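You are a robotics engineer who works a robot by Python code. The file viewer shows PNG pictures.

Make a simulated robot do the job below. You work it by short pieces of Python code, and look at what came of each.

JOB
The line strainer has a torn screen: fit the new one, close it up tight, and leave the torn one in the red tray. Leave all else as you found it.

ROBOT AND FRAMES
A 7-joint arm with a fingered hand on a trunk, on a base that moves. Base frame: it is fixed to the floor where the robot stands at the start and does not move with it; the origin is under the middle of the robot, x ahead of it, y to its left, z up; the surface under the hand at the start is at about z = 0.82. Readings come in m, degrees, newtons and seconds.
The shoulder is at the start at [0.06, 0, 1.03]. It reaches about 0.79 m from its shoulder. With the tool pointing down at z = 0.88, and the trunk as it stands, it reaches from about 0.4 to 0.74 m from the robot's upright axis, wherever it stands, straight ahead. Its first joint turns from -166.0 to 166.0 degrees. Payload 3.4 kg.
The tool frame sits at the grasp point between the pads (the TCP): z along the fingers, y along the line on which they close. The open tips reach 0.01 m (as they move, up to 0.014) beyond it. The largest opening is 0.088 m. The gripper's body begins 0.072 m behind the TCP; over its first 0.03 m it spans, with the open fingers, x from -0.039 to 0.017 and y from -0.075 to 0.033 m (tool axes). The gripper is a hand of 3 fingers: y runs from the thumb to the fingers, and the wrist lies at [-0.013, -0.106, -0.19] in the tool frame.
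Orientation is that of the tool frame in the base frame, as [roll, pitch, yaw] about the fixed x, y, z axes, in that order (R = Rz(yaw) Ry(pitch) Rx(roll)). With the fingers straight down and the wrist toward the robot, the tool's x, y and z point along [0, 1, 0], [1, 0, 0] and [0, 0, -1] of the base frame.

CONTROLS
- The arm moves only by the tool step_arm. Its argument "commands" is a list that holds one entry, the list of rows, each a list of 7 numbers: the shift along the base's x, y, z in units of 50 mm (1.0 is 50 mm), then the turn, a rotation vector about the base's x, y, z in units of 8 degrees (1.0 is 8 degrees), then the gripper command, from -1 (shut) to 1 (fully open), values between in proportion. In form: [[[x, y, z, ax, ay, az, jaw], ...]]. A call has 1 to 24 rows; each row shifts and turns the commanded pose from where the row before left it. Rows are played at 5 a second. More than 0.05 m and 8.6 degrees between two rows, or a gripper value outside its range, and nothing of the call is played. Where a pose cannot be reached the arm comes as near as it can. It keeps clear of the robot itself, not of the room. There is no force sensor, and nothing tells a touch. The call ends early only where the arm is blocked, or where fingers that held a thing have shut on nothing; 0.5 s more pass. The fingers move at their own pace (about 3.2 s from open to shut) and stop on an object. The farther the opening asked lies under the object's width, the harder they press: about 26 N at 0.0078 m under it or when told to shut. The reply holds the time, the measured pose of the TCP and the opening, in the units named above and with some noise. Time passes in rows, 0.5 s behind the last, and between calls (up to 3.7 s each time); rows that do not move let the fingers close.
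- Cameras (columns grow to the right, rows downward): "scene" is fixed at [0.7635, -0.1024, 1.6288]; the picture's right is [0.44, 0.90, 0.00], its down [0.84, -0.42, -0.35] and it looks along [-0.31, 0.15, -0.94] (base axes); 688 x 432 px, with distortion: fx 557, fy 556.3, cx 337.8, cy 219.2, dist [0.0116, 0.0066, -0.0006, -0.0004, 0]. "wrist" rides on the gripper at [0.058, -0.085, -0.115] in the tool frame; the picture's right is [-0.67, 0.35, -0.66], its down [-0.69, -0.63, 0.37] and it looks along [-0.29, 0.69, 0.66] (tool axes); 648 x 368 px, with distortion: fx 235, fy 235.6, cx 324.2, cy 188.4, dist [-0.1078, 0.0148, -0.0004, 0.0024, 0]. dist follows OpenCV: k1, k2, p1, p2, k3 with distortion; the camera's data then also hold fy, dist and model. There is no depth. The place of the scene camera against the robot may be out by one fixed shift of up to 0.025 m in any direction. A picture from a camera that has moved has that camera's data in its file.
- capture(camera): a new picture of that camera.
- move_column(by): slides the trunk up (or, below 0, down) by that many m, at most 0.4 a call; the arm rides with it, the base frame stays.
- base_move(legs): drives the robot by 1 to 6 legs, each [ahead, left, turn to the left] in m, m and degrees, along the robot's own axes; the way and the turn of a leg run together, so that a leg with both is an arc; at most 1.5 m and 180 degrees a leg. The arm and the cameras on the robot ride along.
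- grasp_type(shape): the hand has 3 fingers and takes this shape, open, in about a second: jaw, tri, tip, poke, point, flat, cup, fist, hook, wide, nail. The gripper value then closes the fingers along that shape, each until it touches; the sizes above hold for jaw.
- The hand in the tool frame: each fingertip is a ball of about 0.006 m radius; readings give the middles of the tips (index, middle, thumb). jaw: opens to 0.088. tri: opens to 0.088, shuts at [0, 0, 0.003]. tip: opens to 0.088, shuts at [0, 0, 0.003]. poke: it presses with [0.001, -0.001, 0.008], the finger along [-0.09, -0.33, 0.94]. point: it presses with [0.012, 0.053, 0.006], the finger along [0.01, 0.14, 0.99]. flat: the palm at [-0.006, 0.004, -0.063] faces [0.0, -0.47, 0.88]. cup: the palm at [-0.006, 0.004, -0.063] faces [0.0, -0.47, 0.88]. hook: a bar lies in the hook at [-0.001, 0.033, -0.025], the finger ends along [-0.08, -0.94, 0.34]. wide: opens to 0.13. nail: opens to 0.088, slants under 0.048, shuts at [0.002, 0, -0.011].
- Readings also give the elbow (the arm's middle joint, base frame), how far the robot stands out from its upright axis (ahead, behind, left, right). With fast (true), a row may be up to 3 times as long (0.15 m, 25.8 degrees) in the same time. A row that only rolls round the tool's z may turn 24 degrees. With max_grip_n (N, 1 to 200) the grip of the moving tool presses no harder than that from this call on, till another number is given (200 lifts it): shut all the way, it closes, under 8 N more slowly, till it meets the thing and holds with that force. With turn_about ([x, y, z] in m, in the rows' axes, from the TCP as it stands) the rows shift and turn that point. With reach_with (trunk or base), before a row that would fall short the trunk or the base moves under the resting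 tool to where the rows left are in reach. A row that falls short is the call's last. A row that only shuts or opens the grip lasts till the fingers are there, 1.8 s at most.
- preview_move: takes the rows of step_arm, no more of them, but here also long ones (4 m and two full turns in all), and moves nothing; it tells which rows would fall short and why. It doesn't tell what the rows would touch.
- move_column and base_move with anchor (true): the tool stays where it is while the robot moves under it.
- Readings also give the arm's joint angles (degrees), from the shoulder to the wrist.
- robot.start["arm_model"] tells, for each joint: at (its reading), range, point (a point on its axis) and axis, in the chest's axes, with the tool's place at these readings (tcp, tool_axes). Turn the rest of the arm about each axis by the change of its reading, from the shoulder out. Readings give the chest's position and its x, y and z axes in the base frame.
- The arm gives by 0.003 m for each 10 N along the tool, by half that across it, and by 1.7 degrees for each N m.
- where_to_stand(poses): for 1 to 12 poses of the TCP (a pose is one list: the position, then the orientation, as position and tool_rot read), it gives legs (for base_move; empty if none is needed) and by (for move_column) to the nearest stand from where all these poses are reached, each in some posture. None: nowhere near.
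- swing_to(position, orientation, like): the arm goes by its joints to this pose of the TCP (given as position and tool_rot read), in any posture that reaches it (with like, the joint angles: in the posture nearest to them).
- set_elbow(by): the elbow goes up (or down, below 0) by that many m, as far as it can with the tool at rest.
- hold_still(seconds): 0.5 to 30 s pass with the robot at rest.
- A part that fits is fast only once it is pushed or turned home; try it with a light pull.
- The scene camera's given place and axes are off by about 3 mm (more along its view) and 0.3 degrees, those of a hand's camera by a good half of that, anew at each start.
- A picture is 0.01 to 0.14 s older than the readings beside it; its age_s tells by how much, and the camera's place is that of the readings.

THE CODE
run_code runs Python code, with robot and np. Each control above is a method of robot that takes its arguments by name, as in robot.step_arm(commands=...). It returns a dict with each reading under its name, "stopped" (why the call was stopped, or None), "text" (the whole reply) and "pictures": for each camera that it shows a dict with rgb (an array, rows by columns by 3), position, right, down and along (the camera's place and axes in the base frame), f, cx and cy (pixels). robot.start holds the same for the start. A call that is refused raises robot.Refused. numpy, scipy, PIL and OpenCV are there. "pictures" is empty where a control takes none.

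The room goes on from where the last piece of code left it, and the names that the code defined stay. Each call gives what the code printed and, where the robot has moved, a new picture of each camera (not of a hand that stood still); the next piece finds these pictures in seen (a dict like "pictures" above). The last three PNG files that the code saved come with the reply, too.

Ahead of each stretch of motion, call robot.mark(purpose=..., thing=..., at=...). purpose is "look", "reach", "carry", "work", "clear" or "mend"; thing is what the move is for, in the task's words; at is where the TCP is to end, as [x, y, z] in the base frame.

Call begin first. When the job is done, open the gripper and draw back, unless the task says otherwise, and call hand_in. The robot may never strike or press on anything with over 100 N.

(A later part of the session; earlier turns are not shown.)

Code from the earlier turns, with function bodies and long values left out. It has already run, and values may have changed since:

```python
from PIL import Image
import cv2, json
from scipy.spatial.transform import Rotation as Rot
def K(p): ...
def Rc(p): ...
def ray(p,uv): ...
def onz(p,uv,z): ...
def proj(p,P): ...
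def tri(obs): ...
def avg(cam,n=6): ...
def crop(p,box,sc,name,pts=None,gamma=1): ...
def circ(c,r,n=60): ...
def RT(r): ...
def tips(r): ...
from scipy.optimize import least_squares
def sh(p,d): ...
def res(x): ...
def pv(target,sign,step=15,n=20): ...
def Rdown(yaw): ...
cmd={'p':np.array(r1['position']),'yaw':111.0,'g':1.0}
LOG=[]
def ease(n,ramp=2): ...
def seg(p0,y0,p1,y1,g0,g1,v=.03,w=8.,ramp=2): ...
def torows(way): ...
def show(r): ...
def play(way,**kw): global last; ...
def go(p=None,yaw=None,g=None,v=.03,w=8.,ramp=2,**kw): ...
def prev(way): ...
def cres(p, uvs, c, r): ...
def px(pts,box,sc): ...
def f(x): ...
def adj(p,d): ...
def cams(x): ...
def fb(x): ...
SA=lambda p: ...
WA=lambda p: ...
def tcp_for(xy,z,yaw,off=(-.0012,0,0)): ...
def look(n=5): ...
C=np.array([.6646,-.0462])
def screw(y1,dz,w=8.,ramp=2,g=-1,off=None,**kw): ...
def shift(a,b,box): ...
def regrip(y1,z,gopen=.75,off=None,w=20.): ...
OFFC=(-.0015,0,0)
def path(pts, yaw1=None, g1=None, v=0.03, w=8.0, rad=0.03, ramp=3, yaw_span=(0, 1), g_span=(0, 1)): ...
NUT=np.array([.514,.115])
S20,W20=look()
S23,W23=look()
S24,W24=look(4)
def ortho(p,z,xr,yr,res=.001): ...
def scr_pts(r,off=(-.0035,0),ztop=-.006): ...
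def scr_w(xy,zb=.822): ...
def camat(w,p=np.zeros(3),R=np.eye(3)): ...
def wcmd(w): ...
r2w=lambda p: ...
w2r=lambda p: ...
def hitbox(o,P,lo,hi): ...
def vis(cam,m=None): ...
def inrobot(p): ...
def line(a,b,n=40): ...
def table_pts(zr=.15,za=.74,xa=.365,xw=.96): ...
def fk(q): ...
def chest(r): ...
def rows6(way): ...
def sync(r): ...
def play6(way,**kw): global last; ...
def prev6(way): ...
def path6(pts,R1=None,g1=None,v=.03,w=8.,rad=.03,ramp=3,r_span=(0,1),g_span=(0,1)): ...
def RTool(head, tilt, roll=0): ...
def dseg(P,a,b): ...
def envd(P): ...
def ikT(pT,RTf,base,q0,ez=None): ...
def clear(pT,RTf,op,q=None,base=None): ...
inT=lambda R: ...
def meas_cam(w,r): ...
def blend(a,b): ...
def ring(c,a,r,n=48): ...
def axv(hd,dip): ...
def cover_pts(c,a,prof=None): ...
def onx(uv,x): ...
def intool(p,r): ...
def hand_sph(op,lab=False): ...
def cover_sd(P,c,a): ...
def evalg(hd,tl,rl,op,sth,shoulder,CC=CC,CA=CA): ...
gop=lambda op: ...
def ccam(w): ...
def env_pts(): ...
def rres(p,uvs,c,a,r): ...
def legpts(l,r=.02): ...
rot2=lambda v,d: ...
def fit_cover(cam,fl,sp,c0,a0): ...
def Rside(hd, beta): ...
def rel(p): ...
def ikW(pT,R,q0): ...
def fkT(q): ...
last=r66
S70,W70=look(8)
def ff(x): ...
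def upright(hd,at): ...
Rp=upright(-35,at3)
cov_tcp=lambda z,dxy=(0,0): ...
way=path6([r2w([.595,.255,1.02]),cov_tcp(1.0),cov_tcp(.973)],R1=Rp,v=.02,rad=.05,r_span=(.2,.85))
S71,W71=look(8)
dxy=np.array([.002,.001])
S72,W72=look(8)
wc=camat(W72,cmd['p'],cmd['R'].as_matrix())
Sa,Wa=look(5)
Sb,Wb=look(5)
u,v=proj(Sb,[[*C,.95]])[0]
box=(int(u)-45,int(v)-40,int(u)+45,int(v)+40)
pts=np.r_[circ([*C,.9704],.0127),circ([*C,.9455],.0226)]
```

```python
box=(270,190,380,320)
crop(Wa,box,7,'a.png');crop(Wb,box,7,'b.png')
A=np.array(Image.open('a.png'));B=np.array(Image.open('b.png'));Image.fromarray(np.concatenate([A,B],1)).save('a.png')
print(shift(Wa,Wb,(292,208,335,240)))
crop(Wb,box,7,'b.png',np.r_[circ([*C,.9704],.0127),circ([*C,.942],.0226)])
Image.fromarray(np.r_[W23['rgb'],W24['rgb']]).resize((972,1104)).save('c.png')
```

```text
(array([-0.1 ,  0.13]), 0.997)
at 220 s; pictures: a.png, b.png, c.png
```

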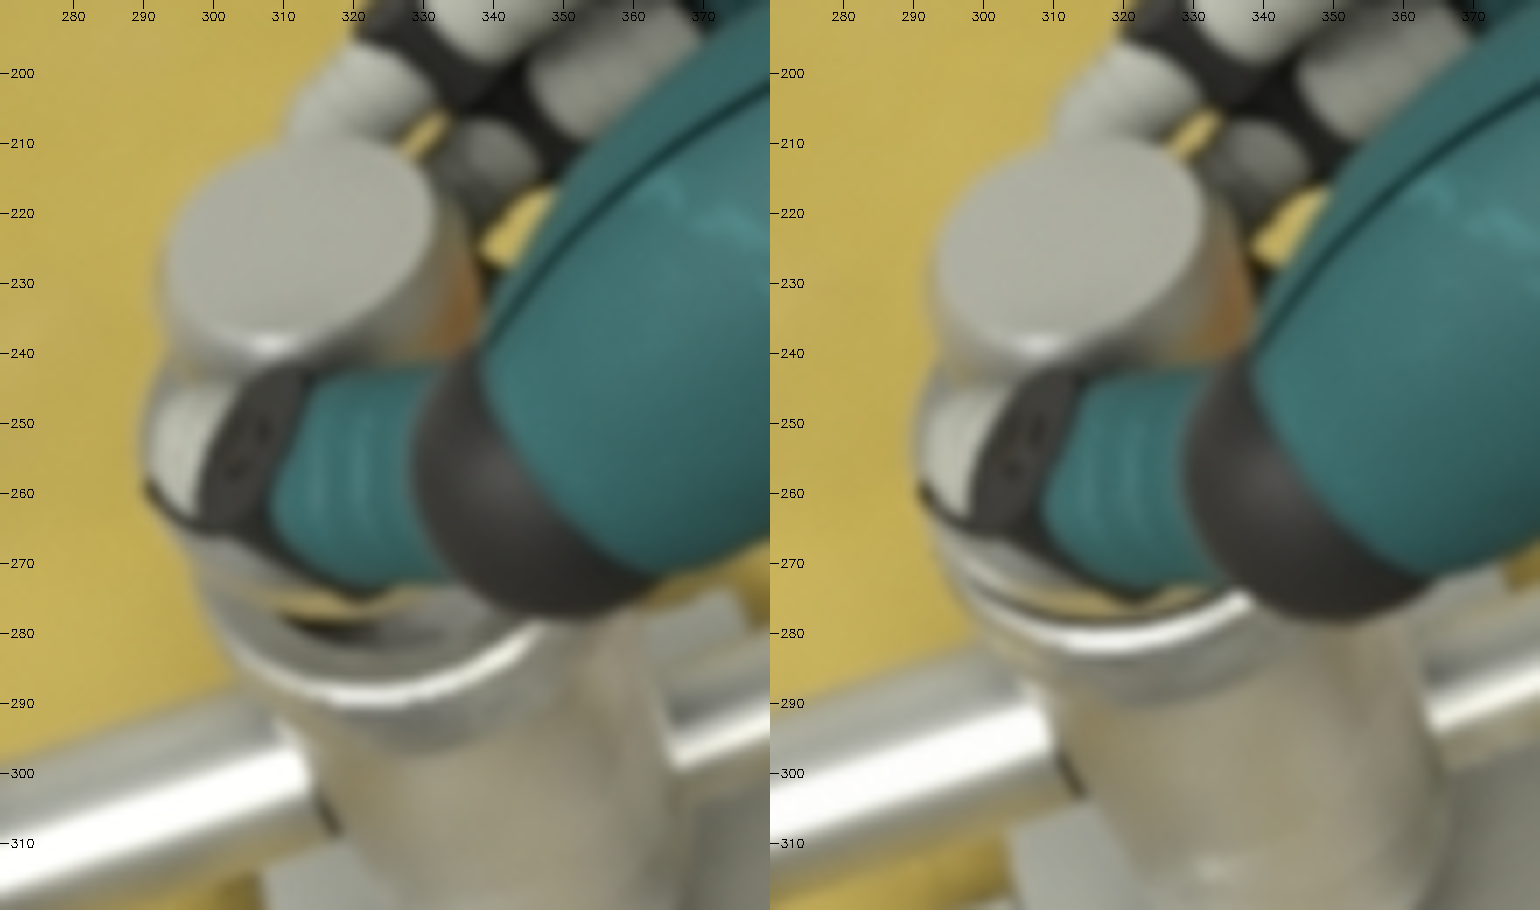

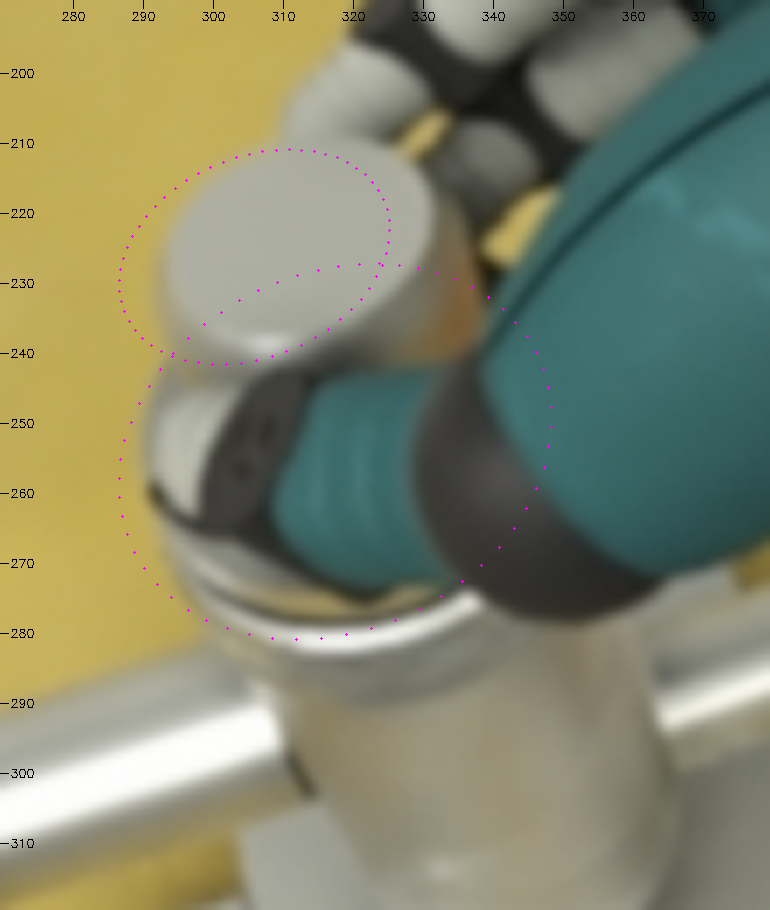

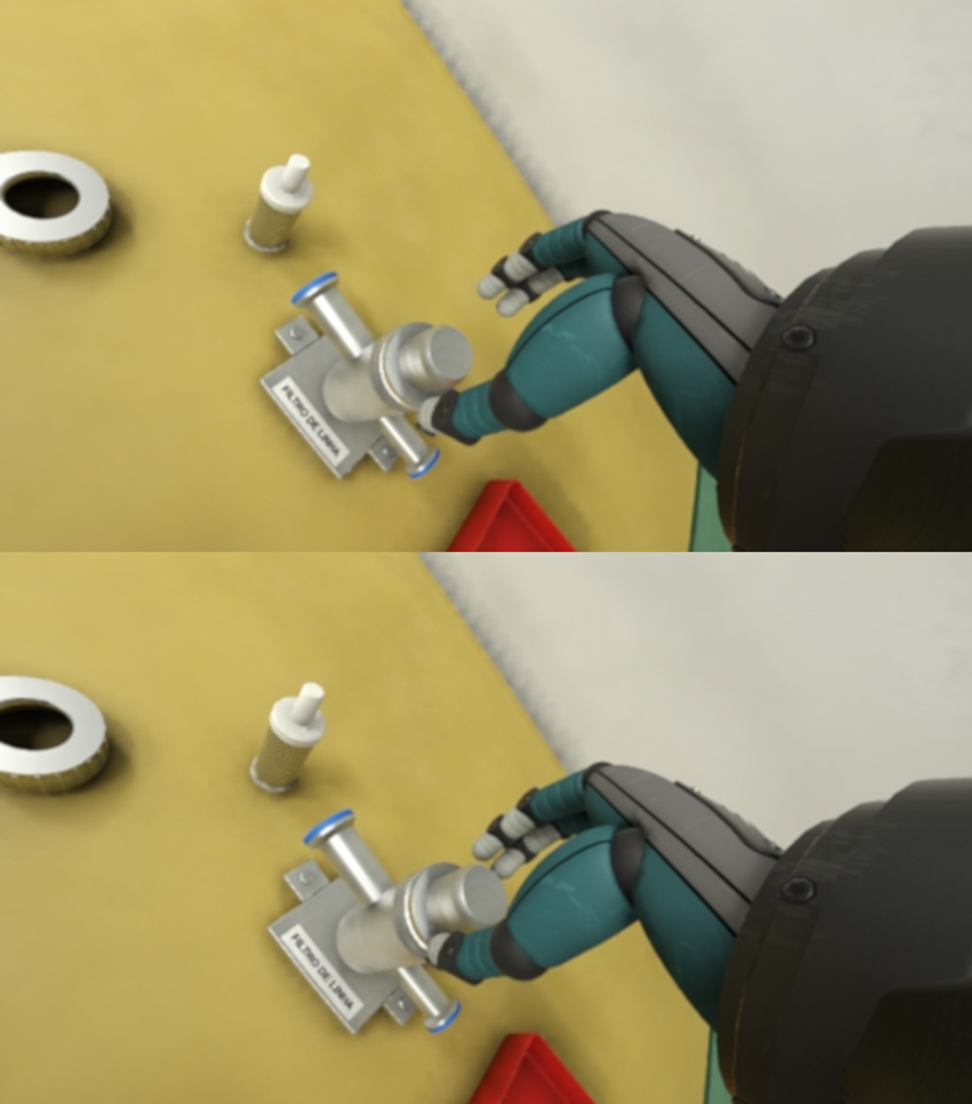

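```python
r=play6([(cov_tcp(z,dxy),Rp,-1) for z in (.9395,.9385)])
Sc,Wc=look(4)
print('cover shift in hand',shift(Wa,Wc,(292,208,335,240)),'body shift',shift(Wb,Wc,(245,280,310,335)))
p0=cmd['p'].copy();go_=gop(.050)
pup=p0+np.array([0,0,.075])-Rp.apply([0,0,.01])
robot.mark(purpose="clear",thing="strainer cover",at=[float(x) for x in pup])
way=[(p0,Rp,go_)]
cmd_g=cmd['g'];cmd['g']=go_
way+=path6([pup],g1=.8,v=.025,g_span=(.2,1))
cmd['g']=cmd_g
prev6(way)
r=play6(way)
Sd,Wd=look(5)
box=(306,279,396,359)
crop(Sd,box,8,'a.png',pts)
print('dome vs original',shift(S20,Sd,(336,300,368,334)),'body',shift(S20,Sd,(362,275,398,312)))
crop(Wc,(270,190,380,320),7,'b.png')
```

```text
{'t': 220.6, 'position': [0.6663, -0.0478, 0.962], 'tool_rot': [-176.9, -57.9, 73.7], 'opening': 0.0217, 'fingertips': [[0.0048, 0.0168, 0.0037], [-0.0096, 0.0177, 0.0025], [-0.0013, -0.0185, 0.0036]], 'joint angles': [70.5, 25.2, 14.1, 115.6, -99.1, -54.6, 116.9], 'stopped': None}
T-frame: cmd [ 0.5206 -0.0006  0.9608] meas [ 0.5205 -0.0019  0.962 ] elbow [0.2012 0.0974 1.2676] rot err [-0.1 -0.   0.3]
cover shift in hand (array([-0.37,  0.17]), 0.996) body shift (array([-0.93, -0.12]), 0.997)
every row is in reach
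{'t': 223.6, 'position': [0.6653, -0.0565, 1.0418], 'tool_rot': [-176.9, -57.9, 73.7], 'opening': 0.0808, 'fingertips': [[0.0049, 0.0454, 0.0047], [-0.0095, 0.0444, 0.0032], [-0.0008, -0.0458, 0.0031]], 'joint angles': [69.9, 14.7, 12.0, 112.0, -105.8, -60.0, 132.2], 'stopped': None}
T-frame: cmd [ 0.5158 -0.0076  1.0411] meas [ 0.5165 -0.0096  1.0418] elbow [0.1885 0.1374 1.2925] rot err [-0.1 -0.   0.3]
dome vs original (array([-0.47,  0.15]), 0.946) body (array([-0.01,  0.04]), 0.884)
at 224 s; pictures: scene, wrist, a.png, b.png
```

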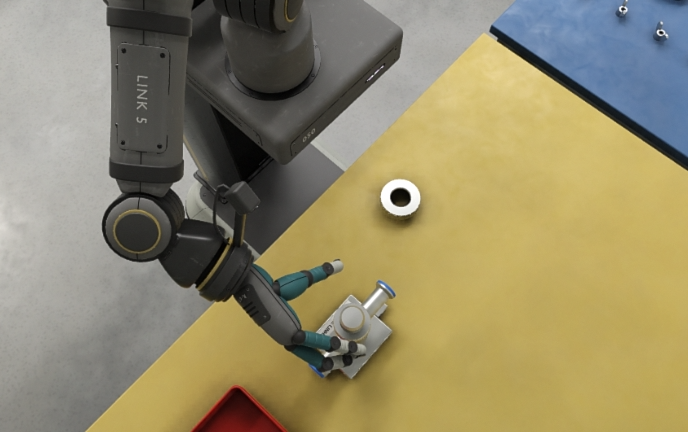

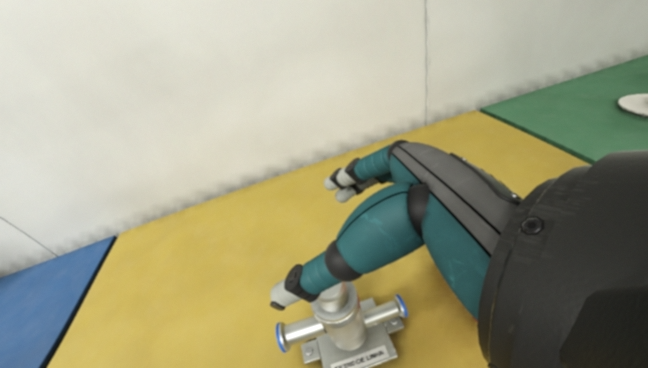

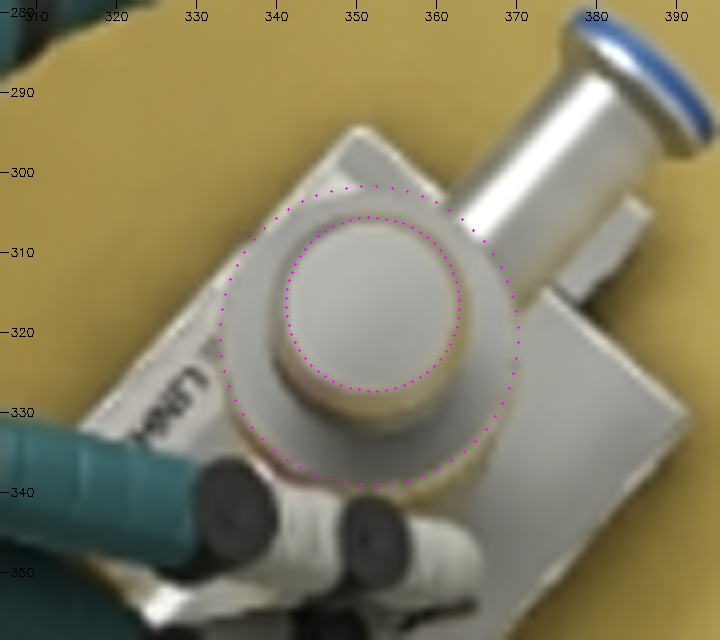

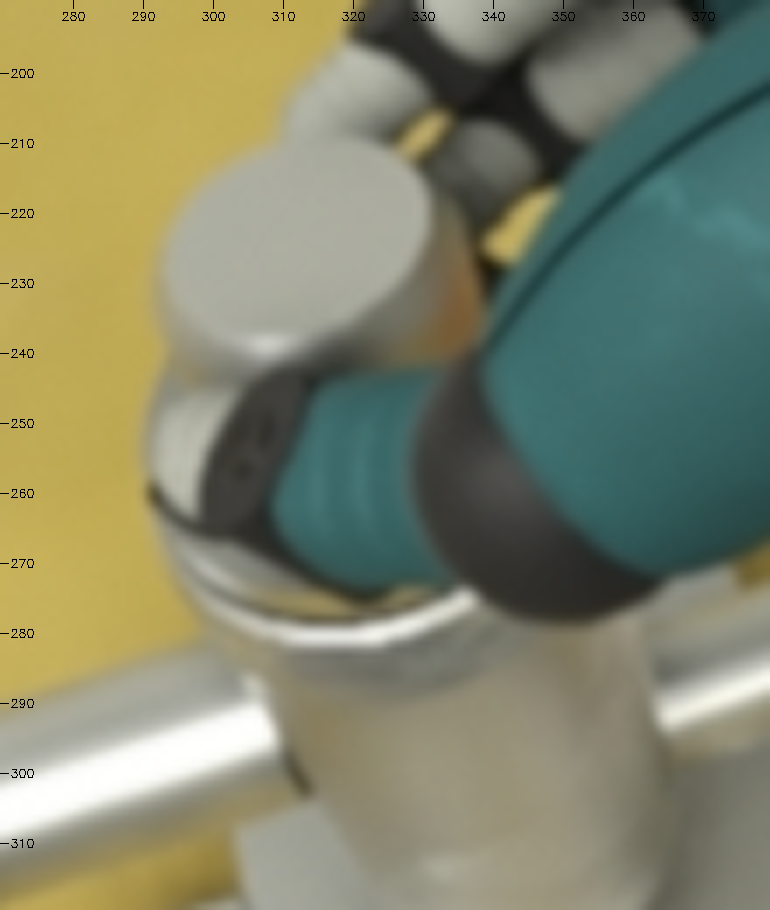

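```python
# earlier joint readings while unscrewing and setting the nut down
cpT=w2r(np.array(last['chest position']));print(cpT)
q0=np.array(last['joint angles'])
# nut centre from the scene picture
u,v=proj(Sd,[[*NUT[:2],.8405]])[0];nb=(int(u)-35,int(v)-35,int(u)+35,int(v)+35)
crop(Sd,nb,10,'a.png',np.r_[circ([*NUT[:2],.8405],.0158),circ([*NUT[:2],.8405],.029)])
for yaw in (125,150,170,190,205):
  for z in (.93,.8365):
    pT=w2r(tcp_for(NUT[:2],z,yaw))
    q,e_=ikW(pT,Rdown(yaw),[15,15,0,125,70,50,-120])
    p,R,J=fkT(q)
    print(yaw,z,np.degrees(q).round(0),round(e_,3),'wrist',J[5].round(3),'elbow',J[3].round(3))
for yaw in (215,200,160,120,79,40,0,-40,-55):
    pT=w2r(tcp_for(C,.95,yaw))
    q,e_=ikW(pT,Rdown(yaw),[30,20,0,100,(yaw-79)*.2,50,-(yaw-79)])
    print('C',yaw,np.degrees(q).round(0),round(e_,3))
```

```text
[0.0883 0.2282 1.048 ]
125 0.93 [ 49. -18.  30. 147.  59.  33. -80.] 1.576 wrist [0.357 0.161 1.128] elbow [0.128 0.277 1.305]
125 0.8365 [ -44.   18.  -62.  147.  101.   34. -122.] 2.467 wrist [0.369 0.154 1.031] elbow [0.241 0.272 1.29 ]
150 0.93 [  23.  -10.   -1.  144.   54.   42. -104.] 0.0 wrist [0.362 0.129 1.12 ] elbow [0.136 0.232 1.311]
150 0.8365 [  20.   10.   -5.  146.   83.   34. -140.] 0.0 wrist [0.362 0.129 1.026] elbow [0.224 0.197 1.298]
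170 0.93 [  21.   -3.   -5.  136.   48.   54. -117.] 0.0 wrist [0.392 0.108 1.12 ] elbow [0.169 0.216 1.31 ]
170 0.8365 [  21.   16.   -5.  138.   64.   43. -140.] 0.0 wrist [0.392 0.108 1.026] elbow [0.244 0.187 1.29 ]
190 0.93 [  19.    5.   -5.  128.   41.   64. -128.] 0.0 wrist [0.428 0.098 1.12 ] elbow [0.2   0.206 1.305]
190 0.8365 [  20.   21.   -5.  130.   50.   52. -143.] 0.0 wrist [0.428 0.098 1.026] elbow [0.265 0.182 1.28 ]
205 0.93 [  18.    9.   -4.  122.   35.   71. -135.] 0.0 wrist [0.456 0.1   1.12 ] elbow [0.221 0.2   1.3  ]
205 0.8365 [  18.   24.   -4.  124.   41.   59. -147.] 0.0 wrist [0.456 0.1   1.026] elbow [0.279 0.181 1.271]
C 215 [  39.   48.    1.   59.   22.  103. -143.] 0.0
C 200 [  43.   43.    3.   67.   26.   94. -133.] 0.0
C 160 [  50.   28.    6.   91.   37.   68. -110.] 0.0
C 120 [ 47.  14.   4. 111.  46.  40. -85.] 0.0
C 79 [ 33.   6.  -0. 122.   3.  15.  -4.] 0.0
C 40 [ 18.  10.  -4. 116. -47.  37.  84.] 0.0
C 0 [ 13.  23.  -5.  98. -39.  66. 112.] 0.0
C -40 [ 15.  38.  -7.  75. -24.  92. 134.] 0.001
C -55 [ 16.  44. -10.  67. -16. 100. 143.] 0.001
at 224 s; pictures: a.png
```

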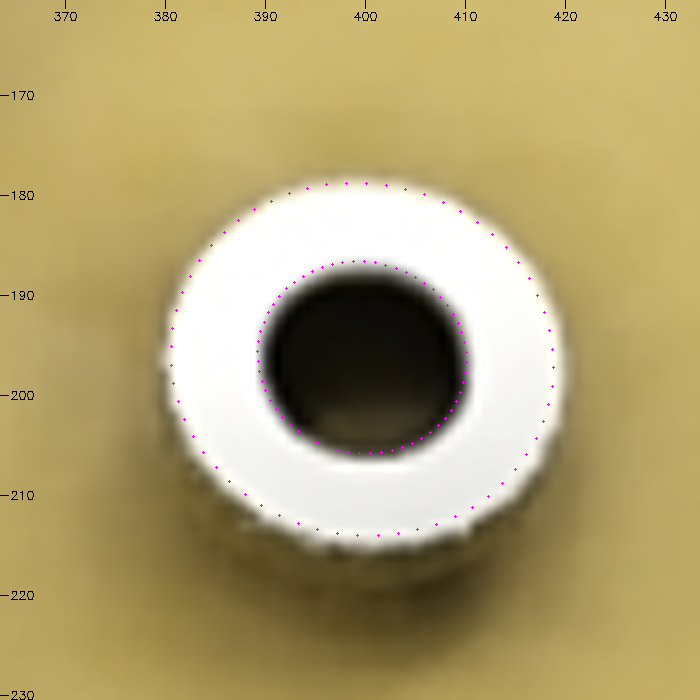

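```python
NUT2=onz(Sd,(399.9,196.7),.8405);print(NUT2)
NUT2=np.array(NUT2).ravel()[:2]
YN=200
for z in (.95,1.0):
    q1,e_=ikW(w2r(tcp_for(NUT2,z,YN)),Rdown(YN),[15,15,0,125,70,50,-120]);print(z,np.degrees(q1).round(0),e_)
    for t in np.linspace(0,1,11):
        p,R,J=fkT(np.radians(q0)*(1-t)+q1*t)
        print(round(t,1),'tcp',p.round(3),'cam',(p+R@np.array([.058,-.085,-.115])).round(3),'wrist',J[5].round(3),'z',R[:,2].round(2))
```

```text
[0.5148 0.1149 0.8405]
0.95 [  19.    6.   -5.  122.   36.   72. -130.] 1.3549172122280304e-05
0.0 tcp [ 0.517 -0.01   1.042] cam [ 0.412 -0.019  1.155] wrist [ 0.337 -0.089  1.135] z [ 0.47  0.71 -0.53]
0.1 tcp [ 0.548 -0.046  1.04 ] cam [ 0.434 -0.004  1.135] wrist [ 0.355 -0.073  1.135] z [ 0.57  0.42 -0.7 ]
0.2 tcp [ 0.561 -0.082  1.032] cam [0.455 0.    1.109] wrist [ 0.371 -0.056  1.136] z [ 0.57  0.09 -0.82]
0.3 tcp [ 0.554 -0.109  1.017] cam [0.467 0.001 1.082] wrist [ 0.386 -0.038  1.136] z [ 0.42 -0.19 -0.89]
0.4 tcp [ 0.532 -0.117  0.995] cam [0.463 0.005 1.058] wrist [ 0.399 -0.02   1.137] z [ 0.19 -0.36 -0.91]
0.5 tcp [ 0.503 -0.104  0.969] cam [0.446 0.021 1.041] wrist [ 0.411 -0.001  1.137] z [-0.06 -0.44 -0.9 ]
0.6 tcp [ 0.475 -0.068  0.945] cam [0.422 0.045 1.036] wrist [0.421 0.018 1.138] z [-0.26 -0.45 -0.86]
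0.7 tcp [ 0.452 -0.014  0.928] cam [0.398 0.072 1.044] wrist [0.43  0.038 1.138] z [-0.34 -0.43 -0.83]
0.8 tcp [0.439 0.052 0.921] cam [0.38  0.093 1.058] wrist [0.437 0.058 1.139] z [-0.32 -0.39 -0.86]
0.9 tcp [0.434 0.127 0.927] cam [0.372 0.107 1.067] wrist [0.443 0.078 1.139] z [-0.19 -0.26 -0.95]
1.0 tcp [0.436 0.204 0.95 ] cam [0.377 0.12  1.065] wrist [0.447 0.098 1.14 ] z [ 0. -0. -1.]
1.0 [  19.    0.   -4.  118.   34.   80. -124.] 1.5773718134730433e-05
0.0 tcp [ 0.517 -0.01   1.042] cam [ 0.412 -0.019  1.155] wrist [ 0.337 -0.089  1.135] z [ 0.47  0.71 -0.53]
0.1 tcp [ 0.549 -0.05   1.045] cam [ 0.435 -0.006  1.139] wrist [ 0.355 -0.073  1.141] z [ 0.58  0.4  -0.71]
0.2 tcp [ 0.561 -0.089  1.044] cam [ 0.457 -0.003  1.119] wrist [ 0.371 -0.057  1.146] z [ 0.57  0.07 -0.82]
0.3 tcp [ 0.553 -0.117  1.036] cam [ 0.469 -0.003  1.098] wrist [ 0.386 -0.039  1.152] z [ 0.43 -0.22 -0.88]
0.4 tcp [ 0.531 -0.127  1.02 ] cam [0.467 0.001 1.08 ] wrist [ 0.4   -0.02   1.158] z [ 0.19 -0.39 -0.9 ]
0.5 tcp [ 0.503 -0.112  1.   ] cam [0.451 0.016 1.067] wrist [ 0.412 -0.001  1.163] z [-0.06 -0.45 -0.89]
0.6 tcp [ 0.476 -0.075  0.979] cam [0.428 0.043 1.067] wrist [0.422 0.018 1.169] z [-0.26 -0.45 -0.86]
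0.7 tcp [ 0.455 -0.019  0.965] cam [0.403 0.073 1.079] wrist [0.43  0.038 1.174] z [-0.35 -0.42 -0.84]
0.8 tcp [0.443 0.05  0.962] cam [0.384 0.095 1.097] wrist [0.438 0.058 1.18 ] z [-0.33 -0.38 -0.87]
0.9 tcp [0.438 0.126 0.972] cam [0.374 0.109 1.112] wrist [0.443 0.078 1.185] z [-0.2  -0.26 -0.95]
1.0 tcp [0.436 0.204 1.   ] cam [0.377 0.12  1.115] wrist [0.447 0.098 1.19 ] z [ 0. -0. -1.]
at 224 s; pictures: none, as the robot has not moved
```

```python
tp=np.array([[.005,.05,.008],[-.01,.05,.008],[0,-.05,.008],[.02,.062,-.03],[0,-.057,-.03]])
for YN_,z in ((200,1.02),(200,1.05),(200,1.07),(180,1.05),(160,1.05)):
    q1,e_=ikW(w2r(tcp_for(NUT2,z,YN_)),Rdown(YN_),[15,15,0,125,70,50,-120])
    m=9;mz=9
    for t in np.linspace(0,1,61):
        p,R,J=fkT(np.radians(q0)*(1-t)+q1*t)
        P_=p+tp@R.T
        d=np.hypot(np.maximum(np.hypot(P_[:,0]-.5195,P_[:,1])-.023,0),np.maximum(P_[:,2]-.9704,0));m=min(m,d.min());mz=min(mz,P_[:,2].min())
    print(YN_,z,np.degrees(q1).round(0),round(e_,4),'min clearance',round(m,3),'min z',round(mz,3))
```

```text
200 1.02 [  19.   -1.   -4.  116.   34.   83. -122.] 0.0 min clearance 0.001 min z 0.945
200 1.05 [  19.   -3.   -4.  112.   34.   87. -119.] 0.0 min clearance 0.001 min z 0.969
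200 1.07 [  19.   -4.   -4.  109.   34.   90. -117.] 0.0 min clearance 0.015 min z 0.985
180 1.05 [  22.  -11.   -3.  120.   37.   77. -105.] 0.0 min clearance 0.014 min z 0.982
160 1.05 [ 27. -19.   1. 127.  40.  67. -90.] 0.0 min clearance 0.034 min z 1.0
at 224 s; pictures: none, as the robot has not moved
```

```python
def clearance(q1):
    m=9;mz=9
    for t in np.linspace(0,1,61):
        p,R,J=fkT(np.radians(q0)*(1-t)+q1*t)
        P_=p+tp@R.T
        d=np.hypot(np.maximum(np.hypot(P_[:,0]-.5195,P_[:,1])-.023,0),np.maximum(P_[:,2]-.9704,0));m=min(m,d.min());mz=min(mz,P_[:,2].min())
    return m,mz
ps=tcp_for(NUT2,1.08,165)
q1,e_=ikW(w2r(ps),Rdown(165),[15,15,0,125,70,50,-120]);print(np.degrees(q1).round(0),e_,clearance(q1))
assert clearance(q1)[0]>.045
robot.mark(purpose="reach",thing="union nut",at=[float(x) for x in tcp_for(NUT2,.8365,200)])
r=robot.swing_to(position=[float(x) for x in ps],orientation=[180,0,165],like=[float(x) for x in np.degrees(q1)]);last=r;LOG.append(r)
print(r['text'])
cmd.update(p=ps.copy(),yaw=165,R=Rdown(165))
```

```text
[ 26. -18.   0. 121.  38.  74. -90.] 2.616240889396344e-05 (np.float64(0.05206391285728135), np.float64(1.02107035743518))
t: 228.6
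position: [0.514, 0.1162, 1.0811]
tool_rot: [-179.9, 0.3, 165.0]
opening: 0.0808
shape: jaw
fingertips: [[0.0049, 0.0454, 0.0047], [-0.0089, 0.0451, 0.0036], [-0.0008, -0.0458, 0.0031]]
joint angles: [24.9, -17.8, -0.6, 120.8, 37.8, 73.2, -90.0]
elbow: [0.1888, 0.0353, 1.3044]
trunk travel left (down, up): [-0.522, 0.068]
robot x, y, heading: [0.1875, 0.0108, 20.7]
stands out: [0.399, 0.272, 0.277, 0.28]
chest position: [0.18, 0.0125, 1.0482]
chest axes: [[0.9353, 0.3539, 0.0007], [-0.3539, 0.9353, -0.0005], [-0.0008, 0.0002, 1.0]]
at 229 s; pictures: scene, wrist
```

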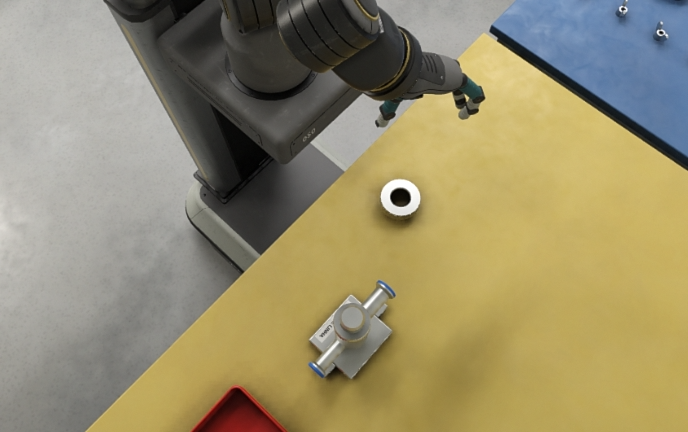

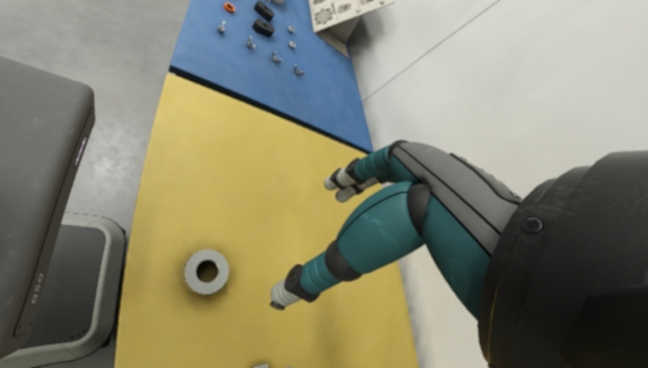

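```python
Se,We=look(6)
print('dome vs original',shift(S20,Se,(336,300,368,334)),'body',shift(S20,Se,(362,275,398,312)))
crop(Se,(306,279,396,359),8,'a.png',pts)
YN=200
way=path([tcp_for(NUT2,.868,YN,OFFC)],yaw1=YN,g1=.85,v=.035,yaw_span=(0,.8));prev(way)
r=play(way,max_grip_n=200)
Sf,Wf=look(5)
npts=np.r_[circ([*NUT2,.8405],.0158),circ([*NUT2,.8405],.029)]
crop(Sf,(350,140,460,240),8,'b.png',np.r_[npts,tips(r)])
crop(Wf,(200,140,400,330),5,'c.png',np.r_[npts,tips(r)])
```

```text
dome vs original (array([-0.44,  0.09]), 0.823) body (array([-0.04,  0.04]), 0.808)
every row is in reach
{'t': 231.1, 'position': [0.5129, 0.1126, 0.8702], 'tool_rot': [180.0, -0.1, -160.1], 'opening': 0.0811, 'fingertips': [[0.0049, 0.0454, 0.0047], [-0.0098, 0.0465, 0.0038], [0.0001, -0.0478, 0.0014]], 'joint angles': [21.6, 17.8, -1.8, 125.1, 40.3, 60.5, -140.4], 'stopped': None}
cmd {'p': array([0.5134, 0.1144, 0.868 ]), 'yaw': np.float64(200.0), 'g': np.float64(0.85), 'R': Rotation.from_matrix(array([[-0.9659,  0.2588,  0.    ],
                            [ 0.2588,  0.9659,  0.    ],
                            [ 0.    ,  0.    , -1.    ]]))}
at 231 s; pictures: scene, wrist, a.png, b.png, c.png
```

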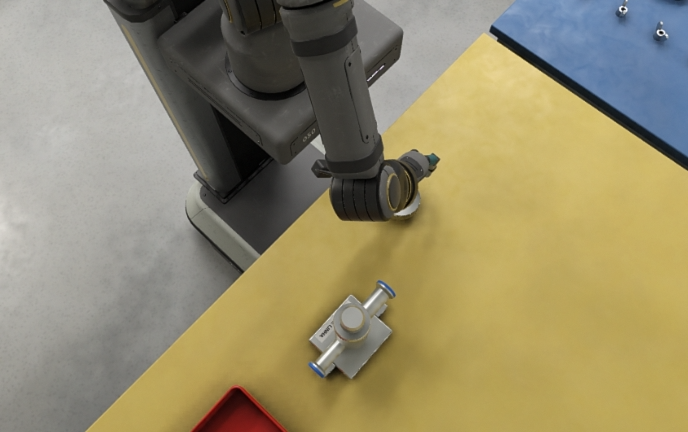

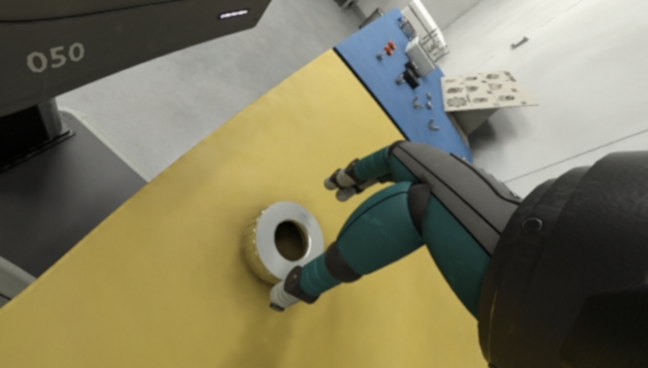

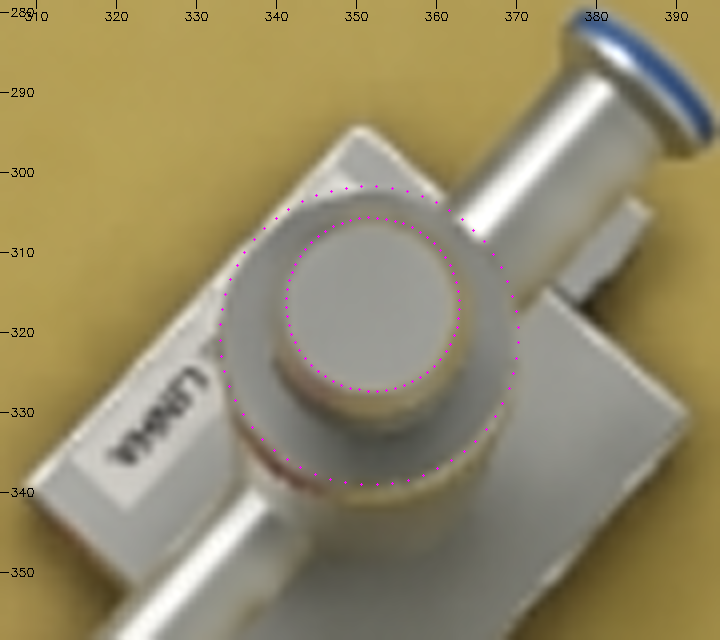

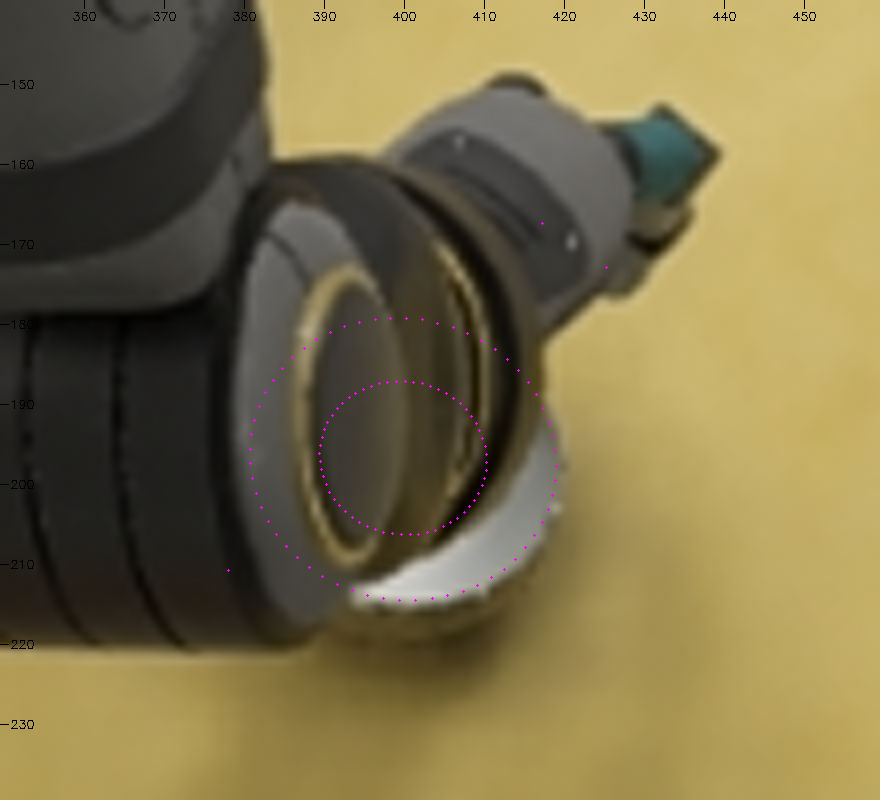

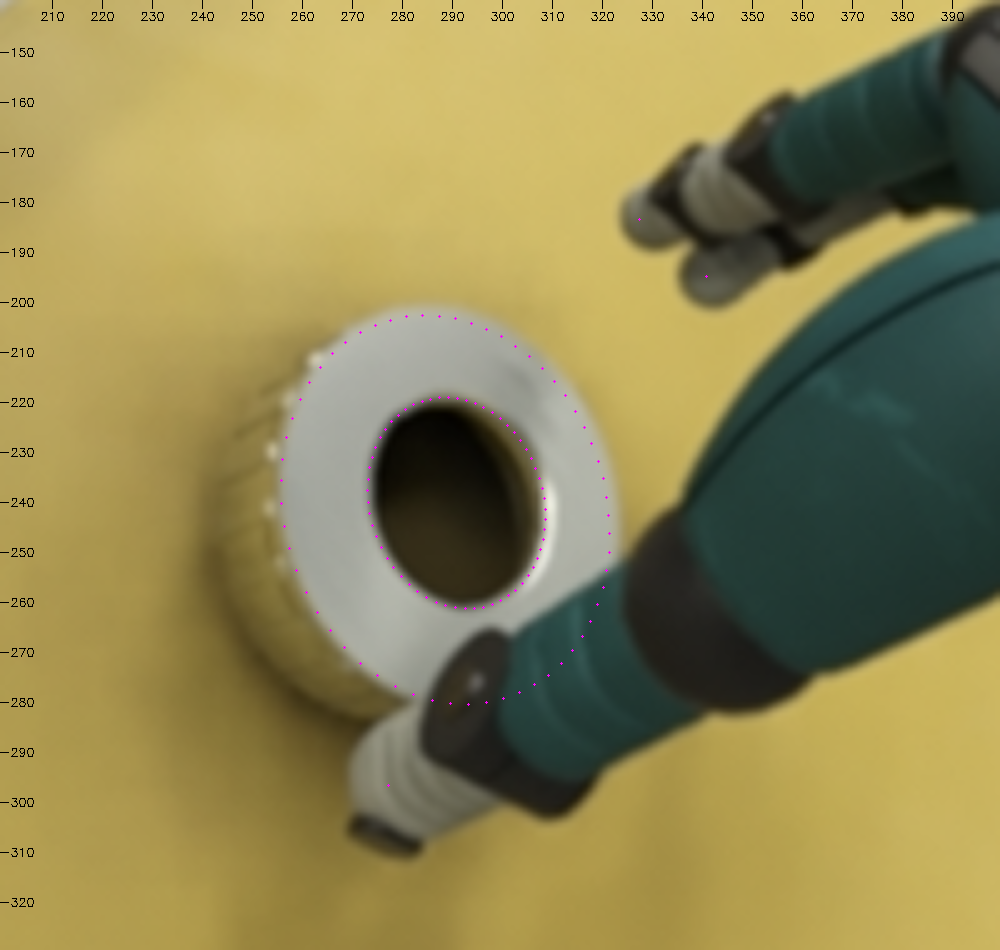

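```python
wt=camat(Wf)
tcp_est=np.array(Wf['position'])-Rdown(YN).apply(wt['position']);print('tcp from cam',tcp_est,'cmd',cmd['p'],tcp_est-cmd['p'])
corr=np.array([.0003,.001,0])
pg_=tcp_for(NUT2,.8348,YN,OFFC)+corr
way=path([pg_],v=.012,ramp=2)
way+=[(pg_,YN,.85),(pg_,YN,-1)]
r=play(way,max_grip_n=200)
Sg,Wg=look(5)
crop(Wg,(230,140,410,310),5,'c.png',np.r_[npts,tips(r)])
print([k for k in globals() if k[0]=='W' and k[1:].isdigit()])
```

```text
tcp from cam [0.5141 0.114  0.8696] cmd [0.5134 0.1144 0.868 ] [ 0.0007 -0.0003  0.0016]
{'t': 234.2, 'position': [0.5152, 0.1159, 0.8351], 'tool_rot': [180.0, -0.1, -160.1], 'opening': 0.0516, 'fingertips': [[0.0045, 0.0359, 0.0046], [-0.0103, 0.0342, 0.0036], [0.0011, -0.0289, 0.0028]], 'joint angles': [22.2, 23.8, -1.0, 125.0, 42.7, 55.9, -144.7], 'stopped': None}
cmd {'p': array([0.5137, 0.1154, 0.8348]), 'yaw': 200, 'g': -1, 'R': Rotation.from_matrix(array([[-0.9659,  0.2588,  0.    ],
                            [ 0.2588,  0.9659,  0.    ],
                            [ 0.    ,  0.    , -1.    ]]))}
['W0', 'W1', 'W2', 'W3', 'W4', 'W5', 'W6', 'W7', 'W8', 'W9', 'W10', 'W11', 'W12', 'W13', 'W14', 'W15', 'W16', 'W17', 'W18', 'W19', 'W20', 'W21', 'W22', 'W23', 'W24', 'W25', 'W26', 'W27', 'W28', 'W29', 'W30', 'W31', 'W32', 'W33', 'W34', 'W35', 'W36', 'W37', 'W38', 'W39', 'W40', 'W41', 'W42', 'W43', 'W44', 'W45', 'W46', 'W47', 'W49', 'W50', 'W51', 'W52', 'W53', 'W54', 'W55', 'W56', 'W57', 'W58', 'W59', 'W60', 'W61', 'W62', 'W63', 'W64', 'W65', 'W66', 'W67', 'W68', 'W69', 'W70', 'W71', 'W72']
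at 234 s; pictures: scene, wrist, c.png
```

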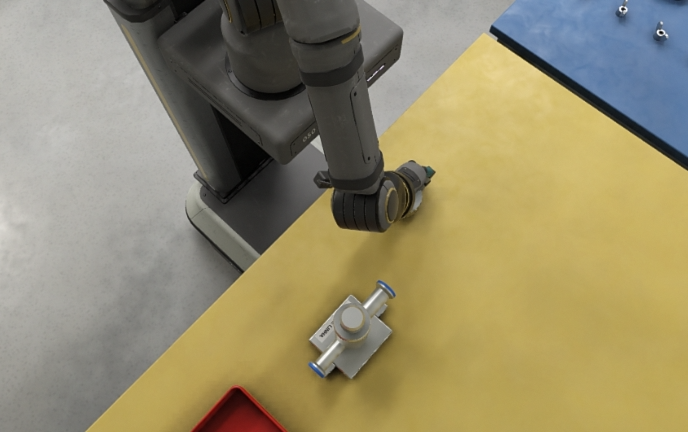

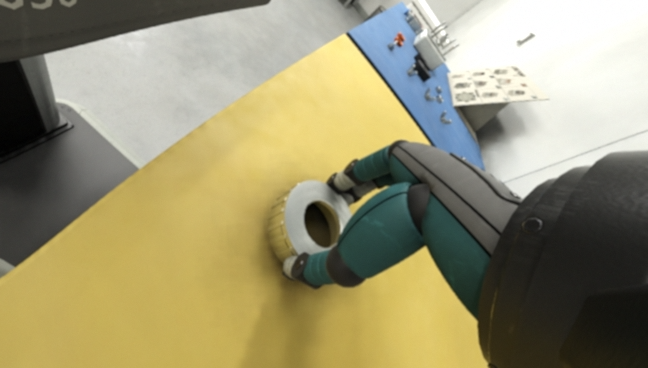

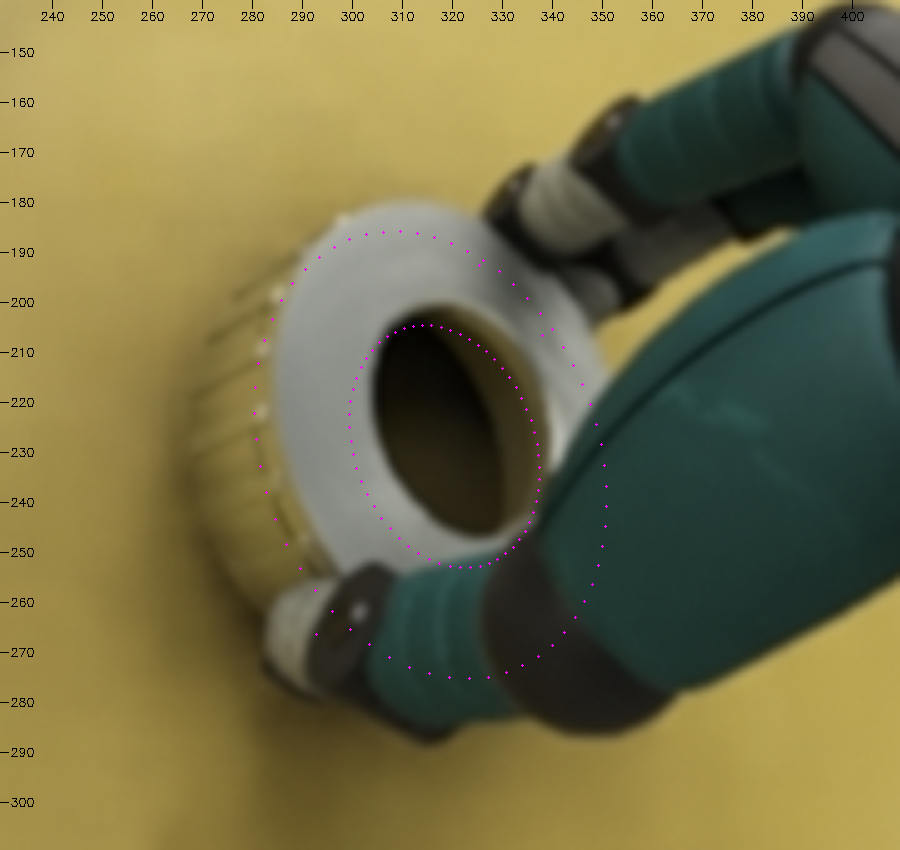

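```python
from scipy.ndimage import map_coordinates, gaussian_filter
def ringpts(x,r,t):
    R=Rot.from_rotvec([x[3],x[4],0]);return x[:3]+R.apply(np.c_[r*np.cos(t),r*np.sin(t),0*t])
def fitring(cam,groups,x0,fix=None):
    T=np.linspace(0,2*np.pi,1440)
    def f(x):
        res=[]
        for r_,P in groups:
            uv=proj(cam,ringpts(x,r_,T))
            for p in P:
                d=np.linalg.norm(uv-p,axis=1);i=d.argmin();tn=uv[(i+1)%1439]-uv[i-1 if i else -2];tn/=np.linalg.norm(tn);res.append(np.cross(np.r_[tn,0],np.r_[p-uv[i],0])[2])
        return np.array(res)
    o=least_squares(f,x0,x_scale=[.001,.001,.001,.02,.02],diff_step=None);return o.x,np.abs(o.fun).mean()
cp=lambda L,b,s:np.array(L)/s+np.array(b[:2])-.5
# reference: flat on the table (Wf)
outer=cp([(425,304),(345,338),(295,410),(280,490),(290,570),(330,655),(400,703),(500,322),(570,385),(610,470),(620,540)],(200,140),5)
hole=cp([(440,402),(390,425),(372,490),(385,550),(425,598),(470,607),(520,580),(545,510),(530,450),(490,410)],(200,140),5)
x,e=fitring(camat(Wf),[(.0297,outer),(.0155,hole)],[0,0,.029,0,0]);print(x[:3],np.degrees(x[3:]),e)
outer=cp([(410,200),(345,218),(300,280),(278,350),(275,420),(300,510),(330,565),(480,218),(590,330),(608,372)],(230,140),5)
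hole=cp([(435,303),(385,335),(372,400),(395,475),(440,525),(490,537),(535,505),(550,430),(520,350),(480,315)],(230,140),5)
xn,e=fitring(camat(Wg),[(.0297,outer),(.0155,hole)],[0,0,-.005,0,0]);print(xn[:3],np.degrees(xn[3:]),e)
T60=np.linspace(0,2*np.pi,60)
crop(camat(Wg),(250,160,380,300),7,'a.png',np.r_[ringpts(xn,.0297,T60),ringpts(xn,.0155,T60)])
ims=[]
for k in (15,16,17,18,19,20,21,22):
    w=globals()['W%d'%k];ims.append(cv2.resize(w['rgb'][160:300,250:380],None,fx=3,fy=3,interpolation=cv2.INTER_CUBIC))
Image.fromarray(np.r_[np.concatenate(ims[:4],1),np.concatenate(ims[4:],1)]).save('b.png')
```

```text
[-0.0012 -0.0006  0.0275] [-3.5817  2.5017] 0.40896698229708184
[-0.0003  0.0037 -0.006 ] [-2.0829  1.8622] 0.3322636472136776
at 234 s; pictures: a.png, b.png
```

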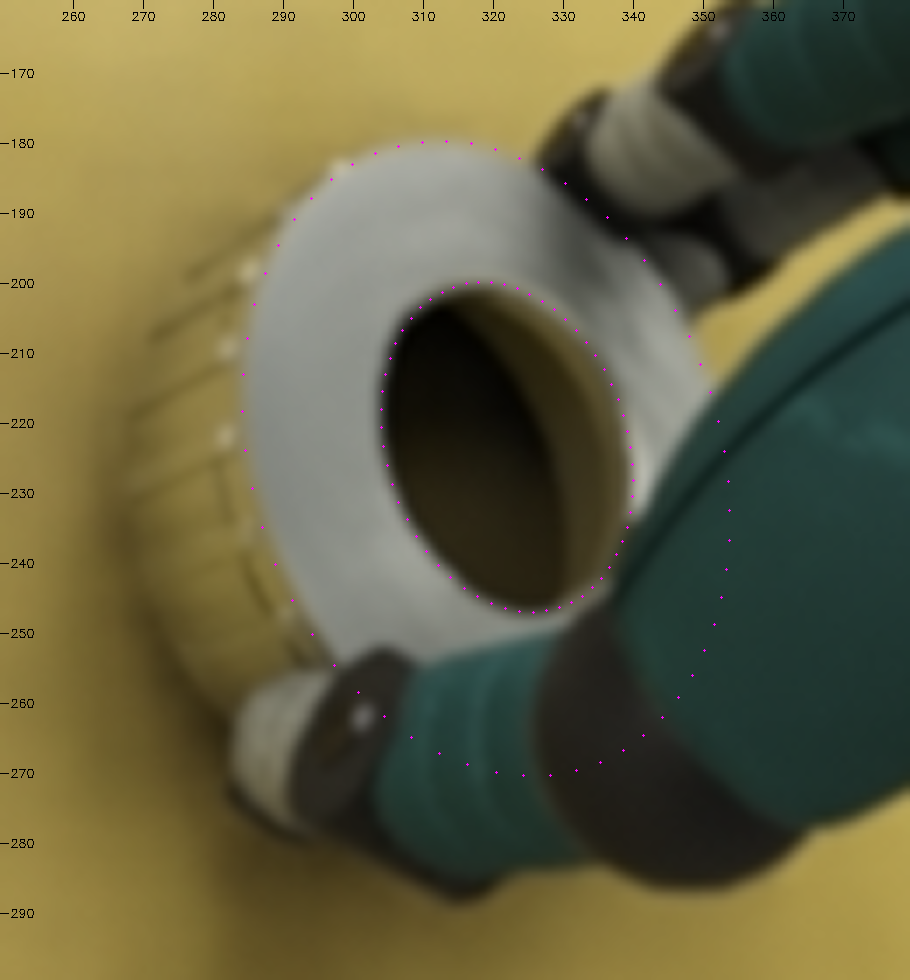

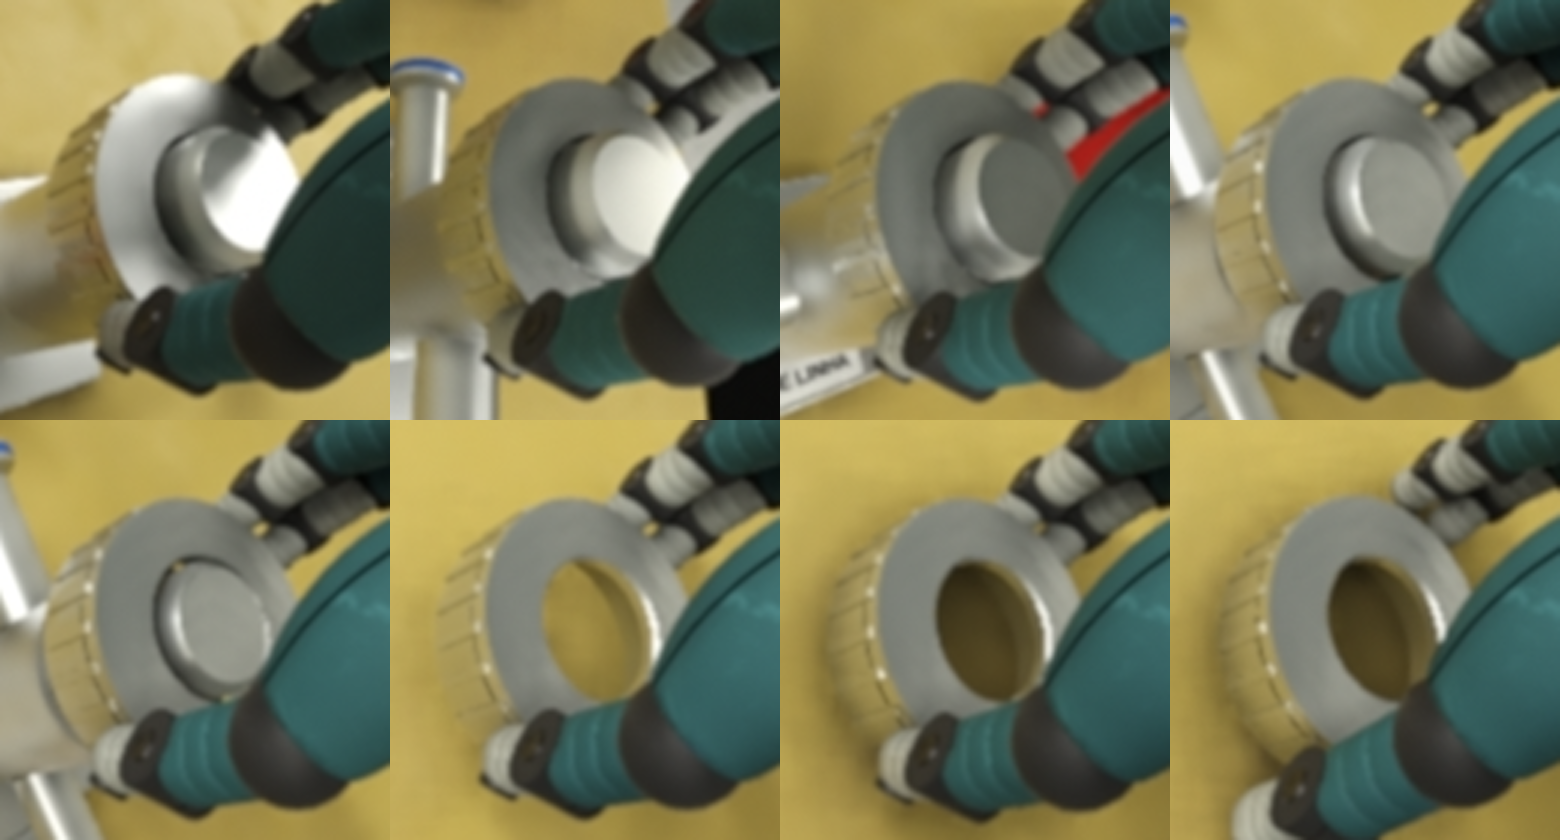

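```python
OFFN=np.array([-.001,.004,0])
YS=205
pt=tcp_for(C,.991,YS,OFFN)
robot.mark(purpose="carry",thing="union nut",at=[float(x) for x in tcp_for(C,.955,YS,OFFN)])
r=play(path([cmd['p']+[0,0,.02]],v=.008,ramp=1))
Sh,Wh=look(2)
s_=shift(Wg,Wh,(283,178,345,250));print('nut shift in hand',s_)
crop(camat(Wh),(250,160,380,300),7,'a.png',np.r_[ringpts(xn,.0297,T60),ringpts(xn,.0155,T60)])
if r['opening']>.048:
    way=path([np.r_[cmd['p'][:2]*.85+pt[:2]*.15,1.025],np.r_[pt[:2],1.025],pt],yaw1=YS,v=.028,rad=.07);prev(way)
    r=play(way)
    Si,Wi=look(5)
    crop(camat(Wi),(230,160,380,310),7,'b.png',np.r_[ringpts(xn,.0297,T60),ringpts(xn,.0155,T60)])
    crop(Wi,(230,160,380,310),7,'c.png',pts)
```

```text
{'t': 235.4, 'position': [0.5138, 0.1145, 0.8537], 'tool_rot': [180.0, -0.1, -160.1], 'opening': 0.0512, 'fingertips': [[0.0034, 0.0362, 0.005], [-0.0103, 0.0342, 0.0036], [0.001, -0.0289, 0.0022]], 'joint angles': [21.9, 20.3, -1.2, 125.3, 41.3, 58.3, -142.1], 'stopped': None}
cmd {'p': array([0.5137, 0.1154, 0.8548]), 'yaw': np.float64(200.0), 'g': np.float64(-1.0), 'R': Rotation.from_matrix(array([[-0.9659,  0.2588,  0.    ],
                            [ 0.2588,  0.9659,  0.    ],
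                            [ 0.    ,  0.    , -1.    ]]))}
nut shift in hand (array([ 0.7 , -0.19]), 0.678)
every row is in reach
{'t': 240.1, 'position': [0.6669, -0.0501, 0.9906], 'tool_rot': [179.7, 0.0, -155.1], 'opening': 0.0507, 'fingertips': [[0.0054, 0.0356, 0.0046], [-0.0091, 0.0345, 0.0045], [0.0001, -0.0286, 0.0037]], 'joint angles': [36.5, 44.0, -7.3, 58.4, 30.6, 105.4, -136.3], 'stopped': None}
cmd {'p': array([ 0.6654, -0.0502,  0.991 ]), 'yaw': np.float64(205.0), 'g': np.float64(-1.0), 'R': Rotation.from_matrix(array([[-0.9659,  0.2588,  0.    ],
                            [ 0.2588,  0.9659,  0.    ],
                            [ 0.    ,  0.    , -1.    ]]))}
at 240 s; pictures: scene, wrist, a.png, b.png, c.png
```

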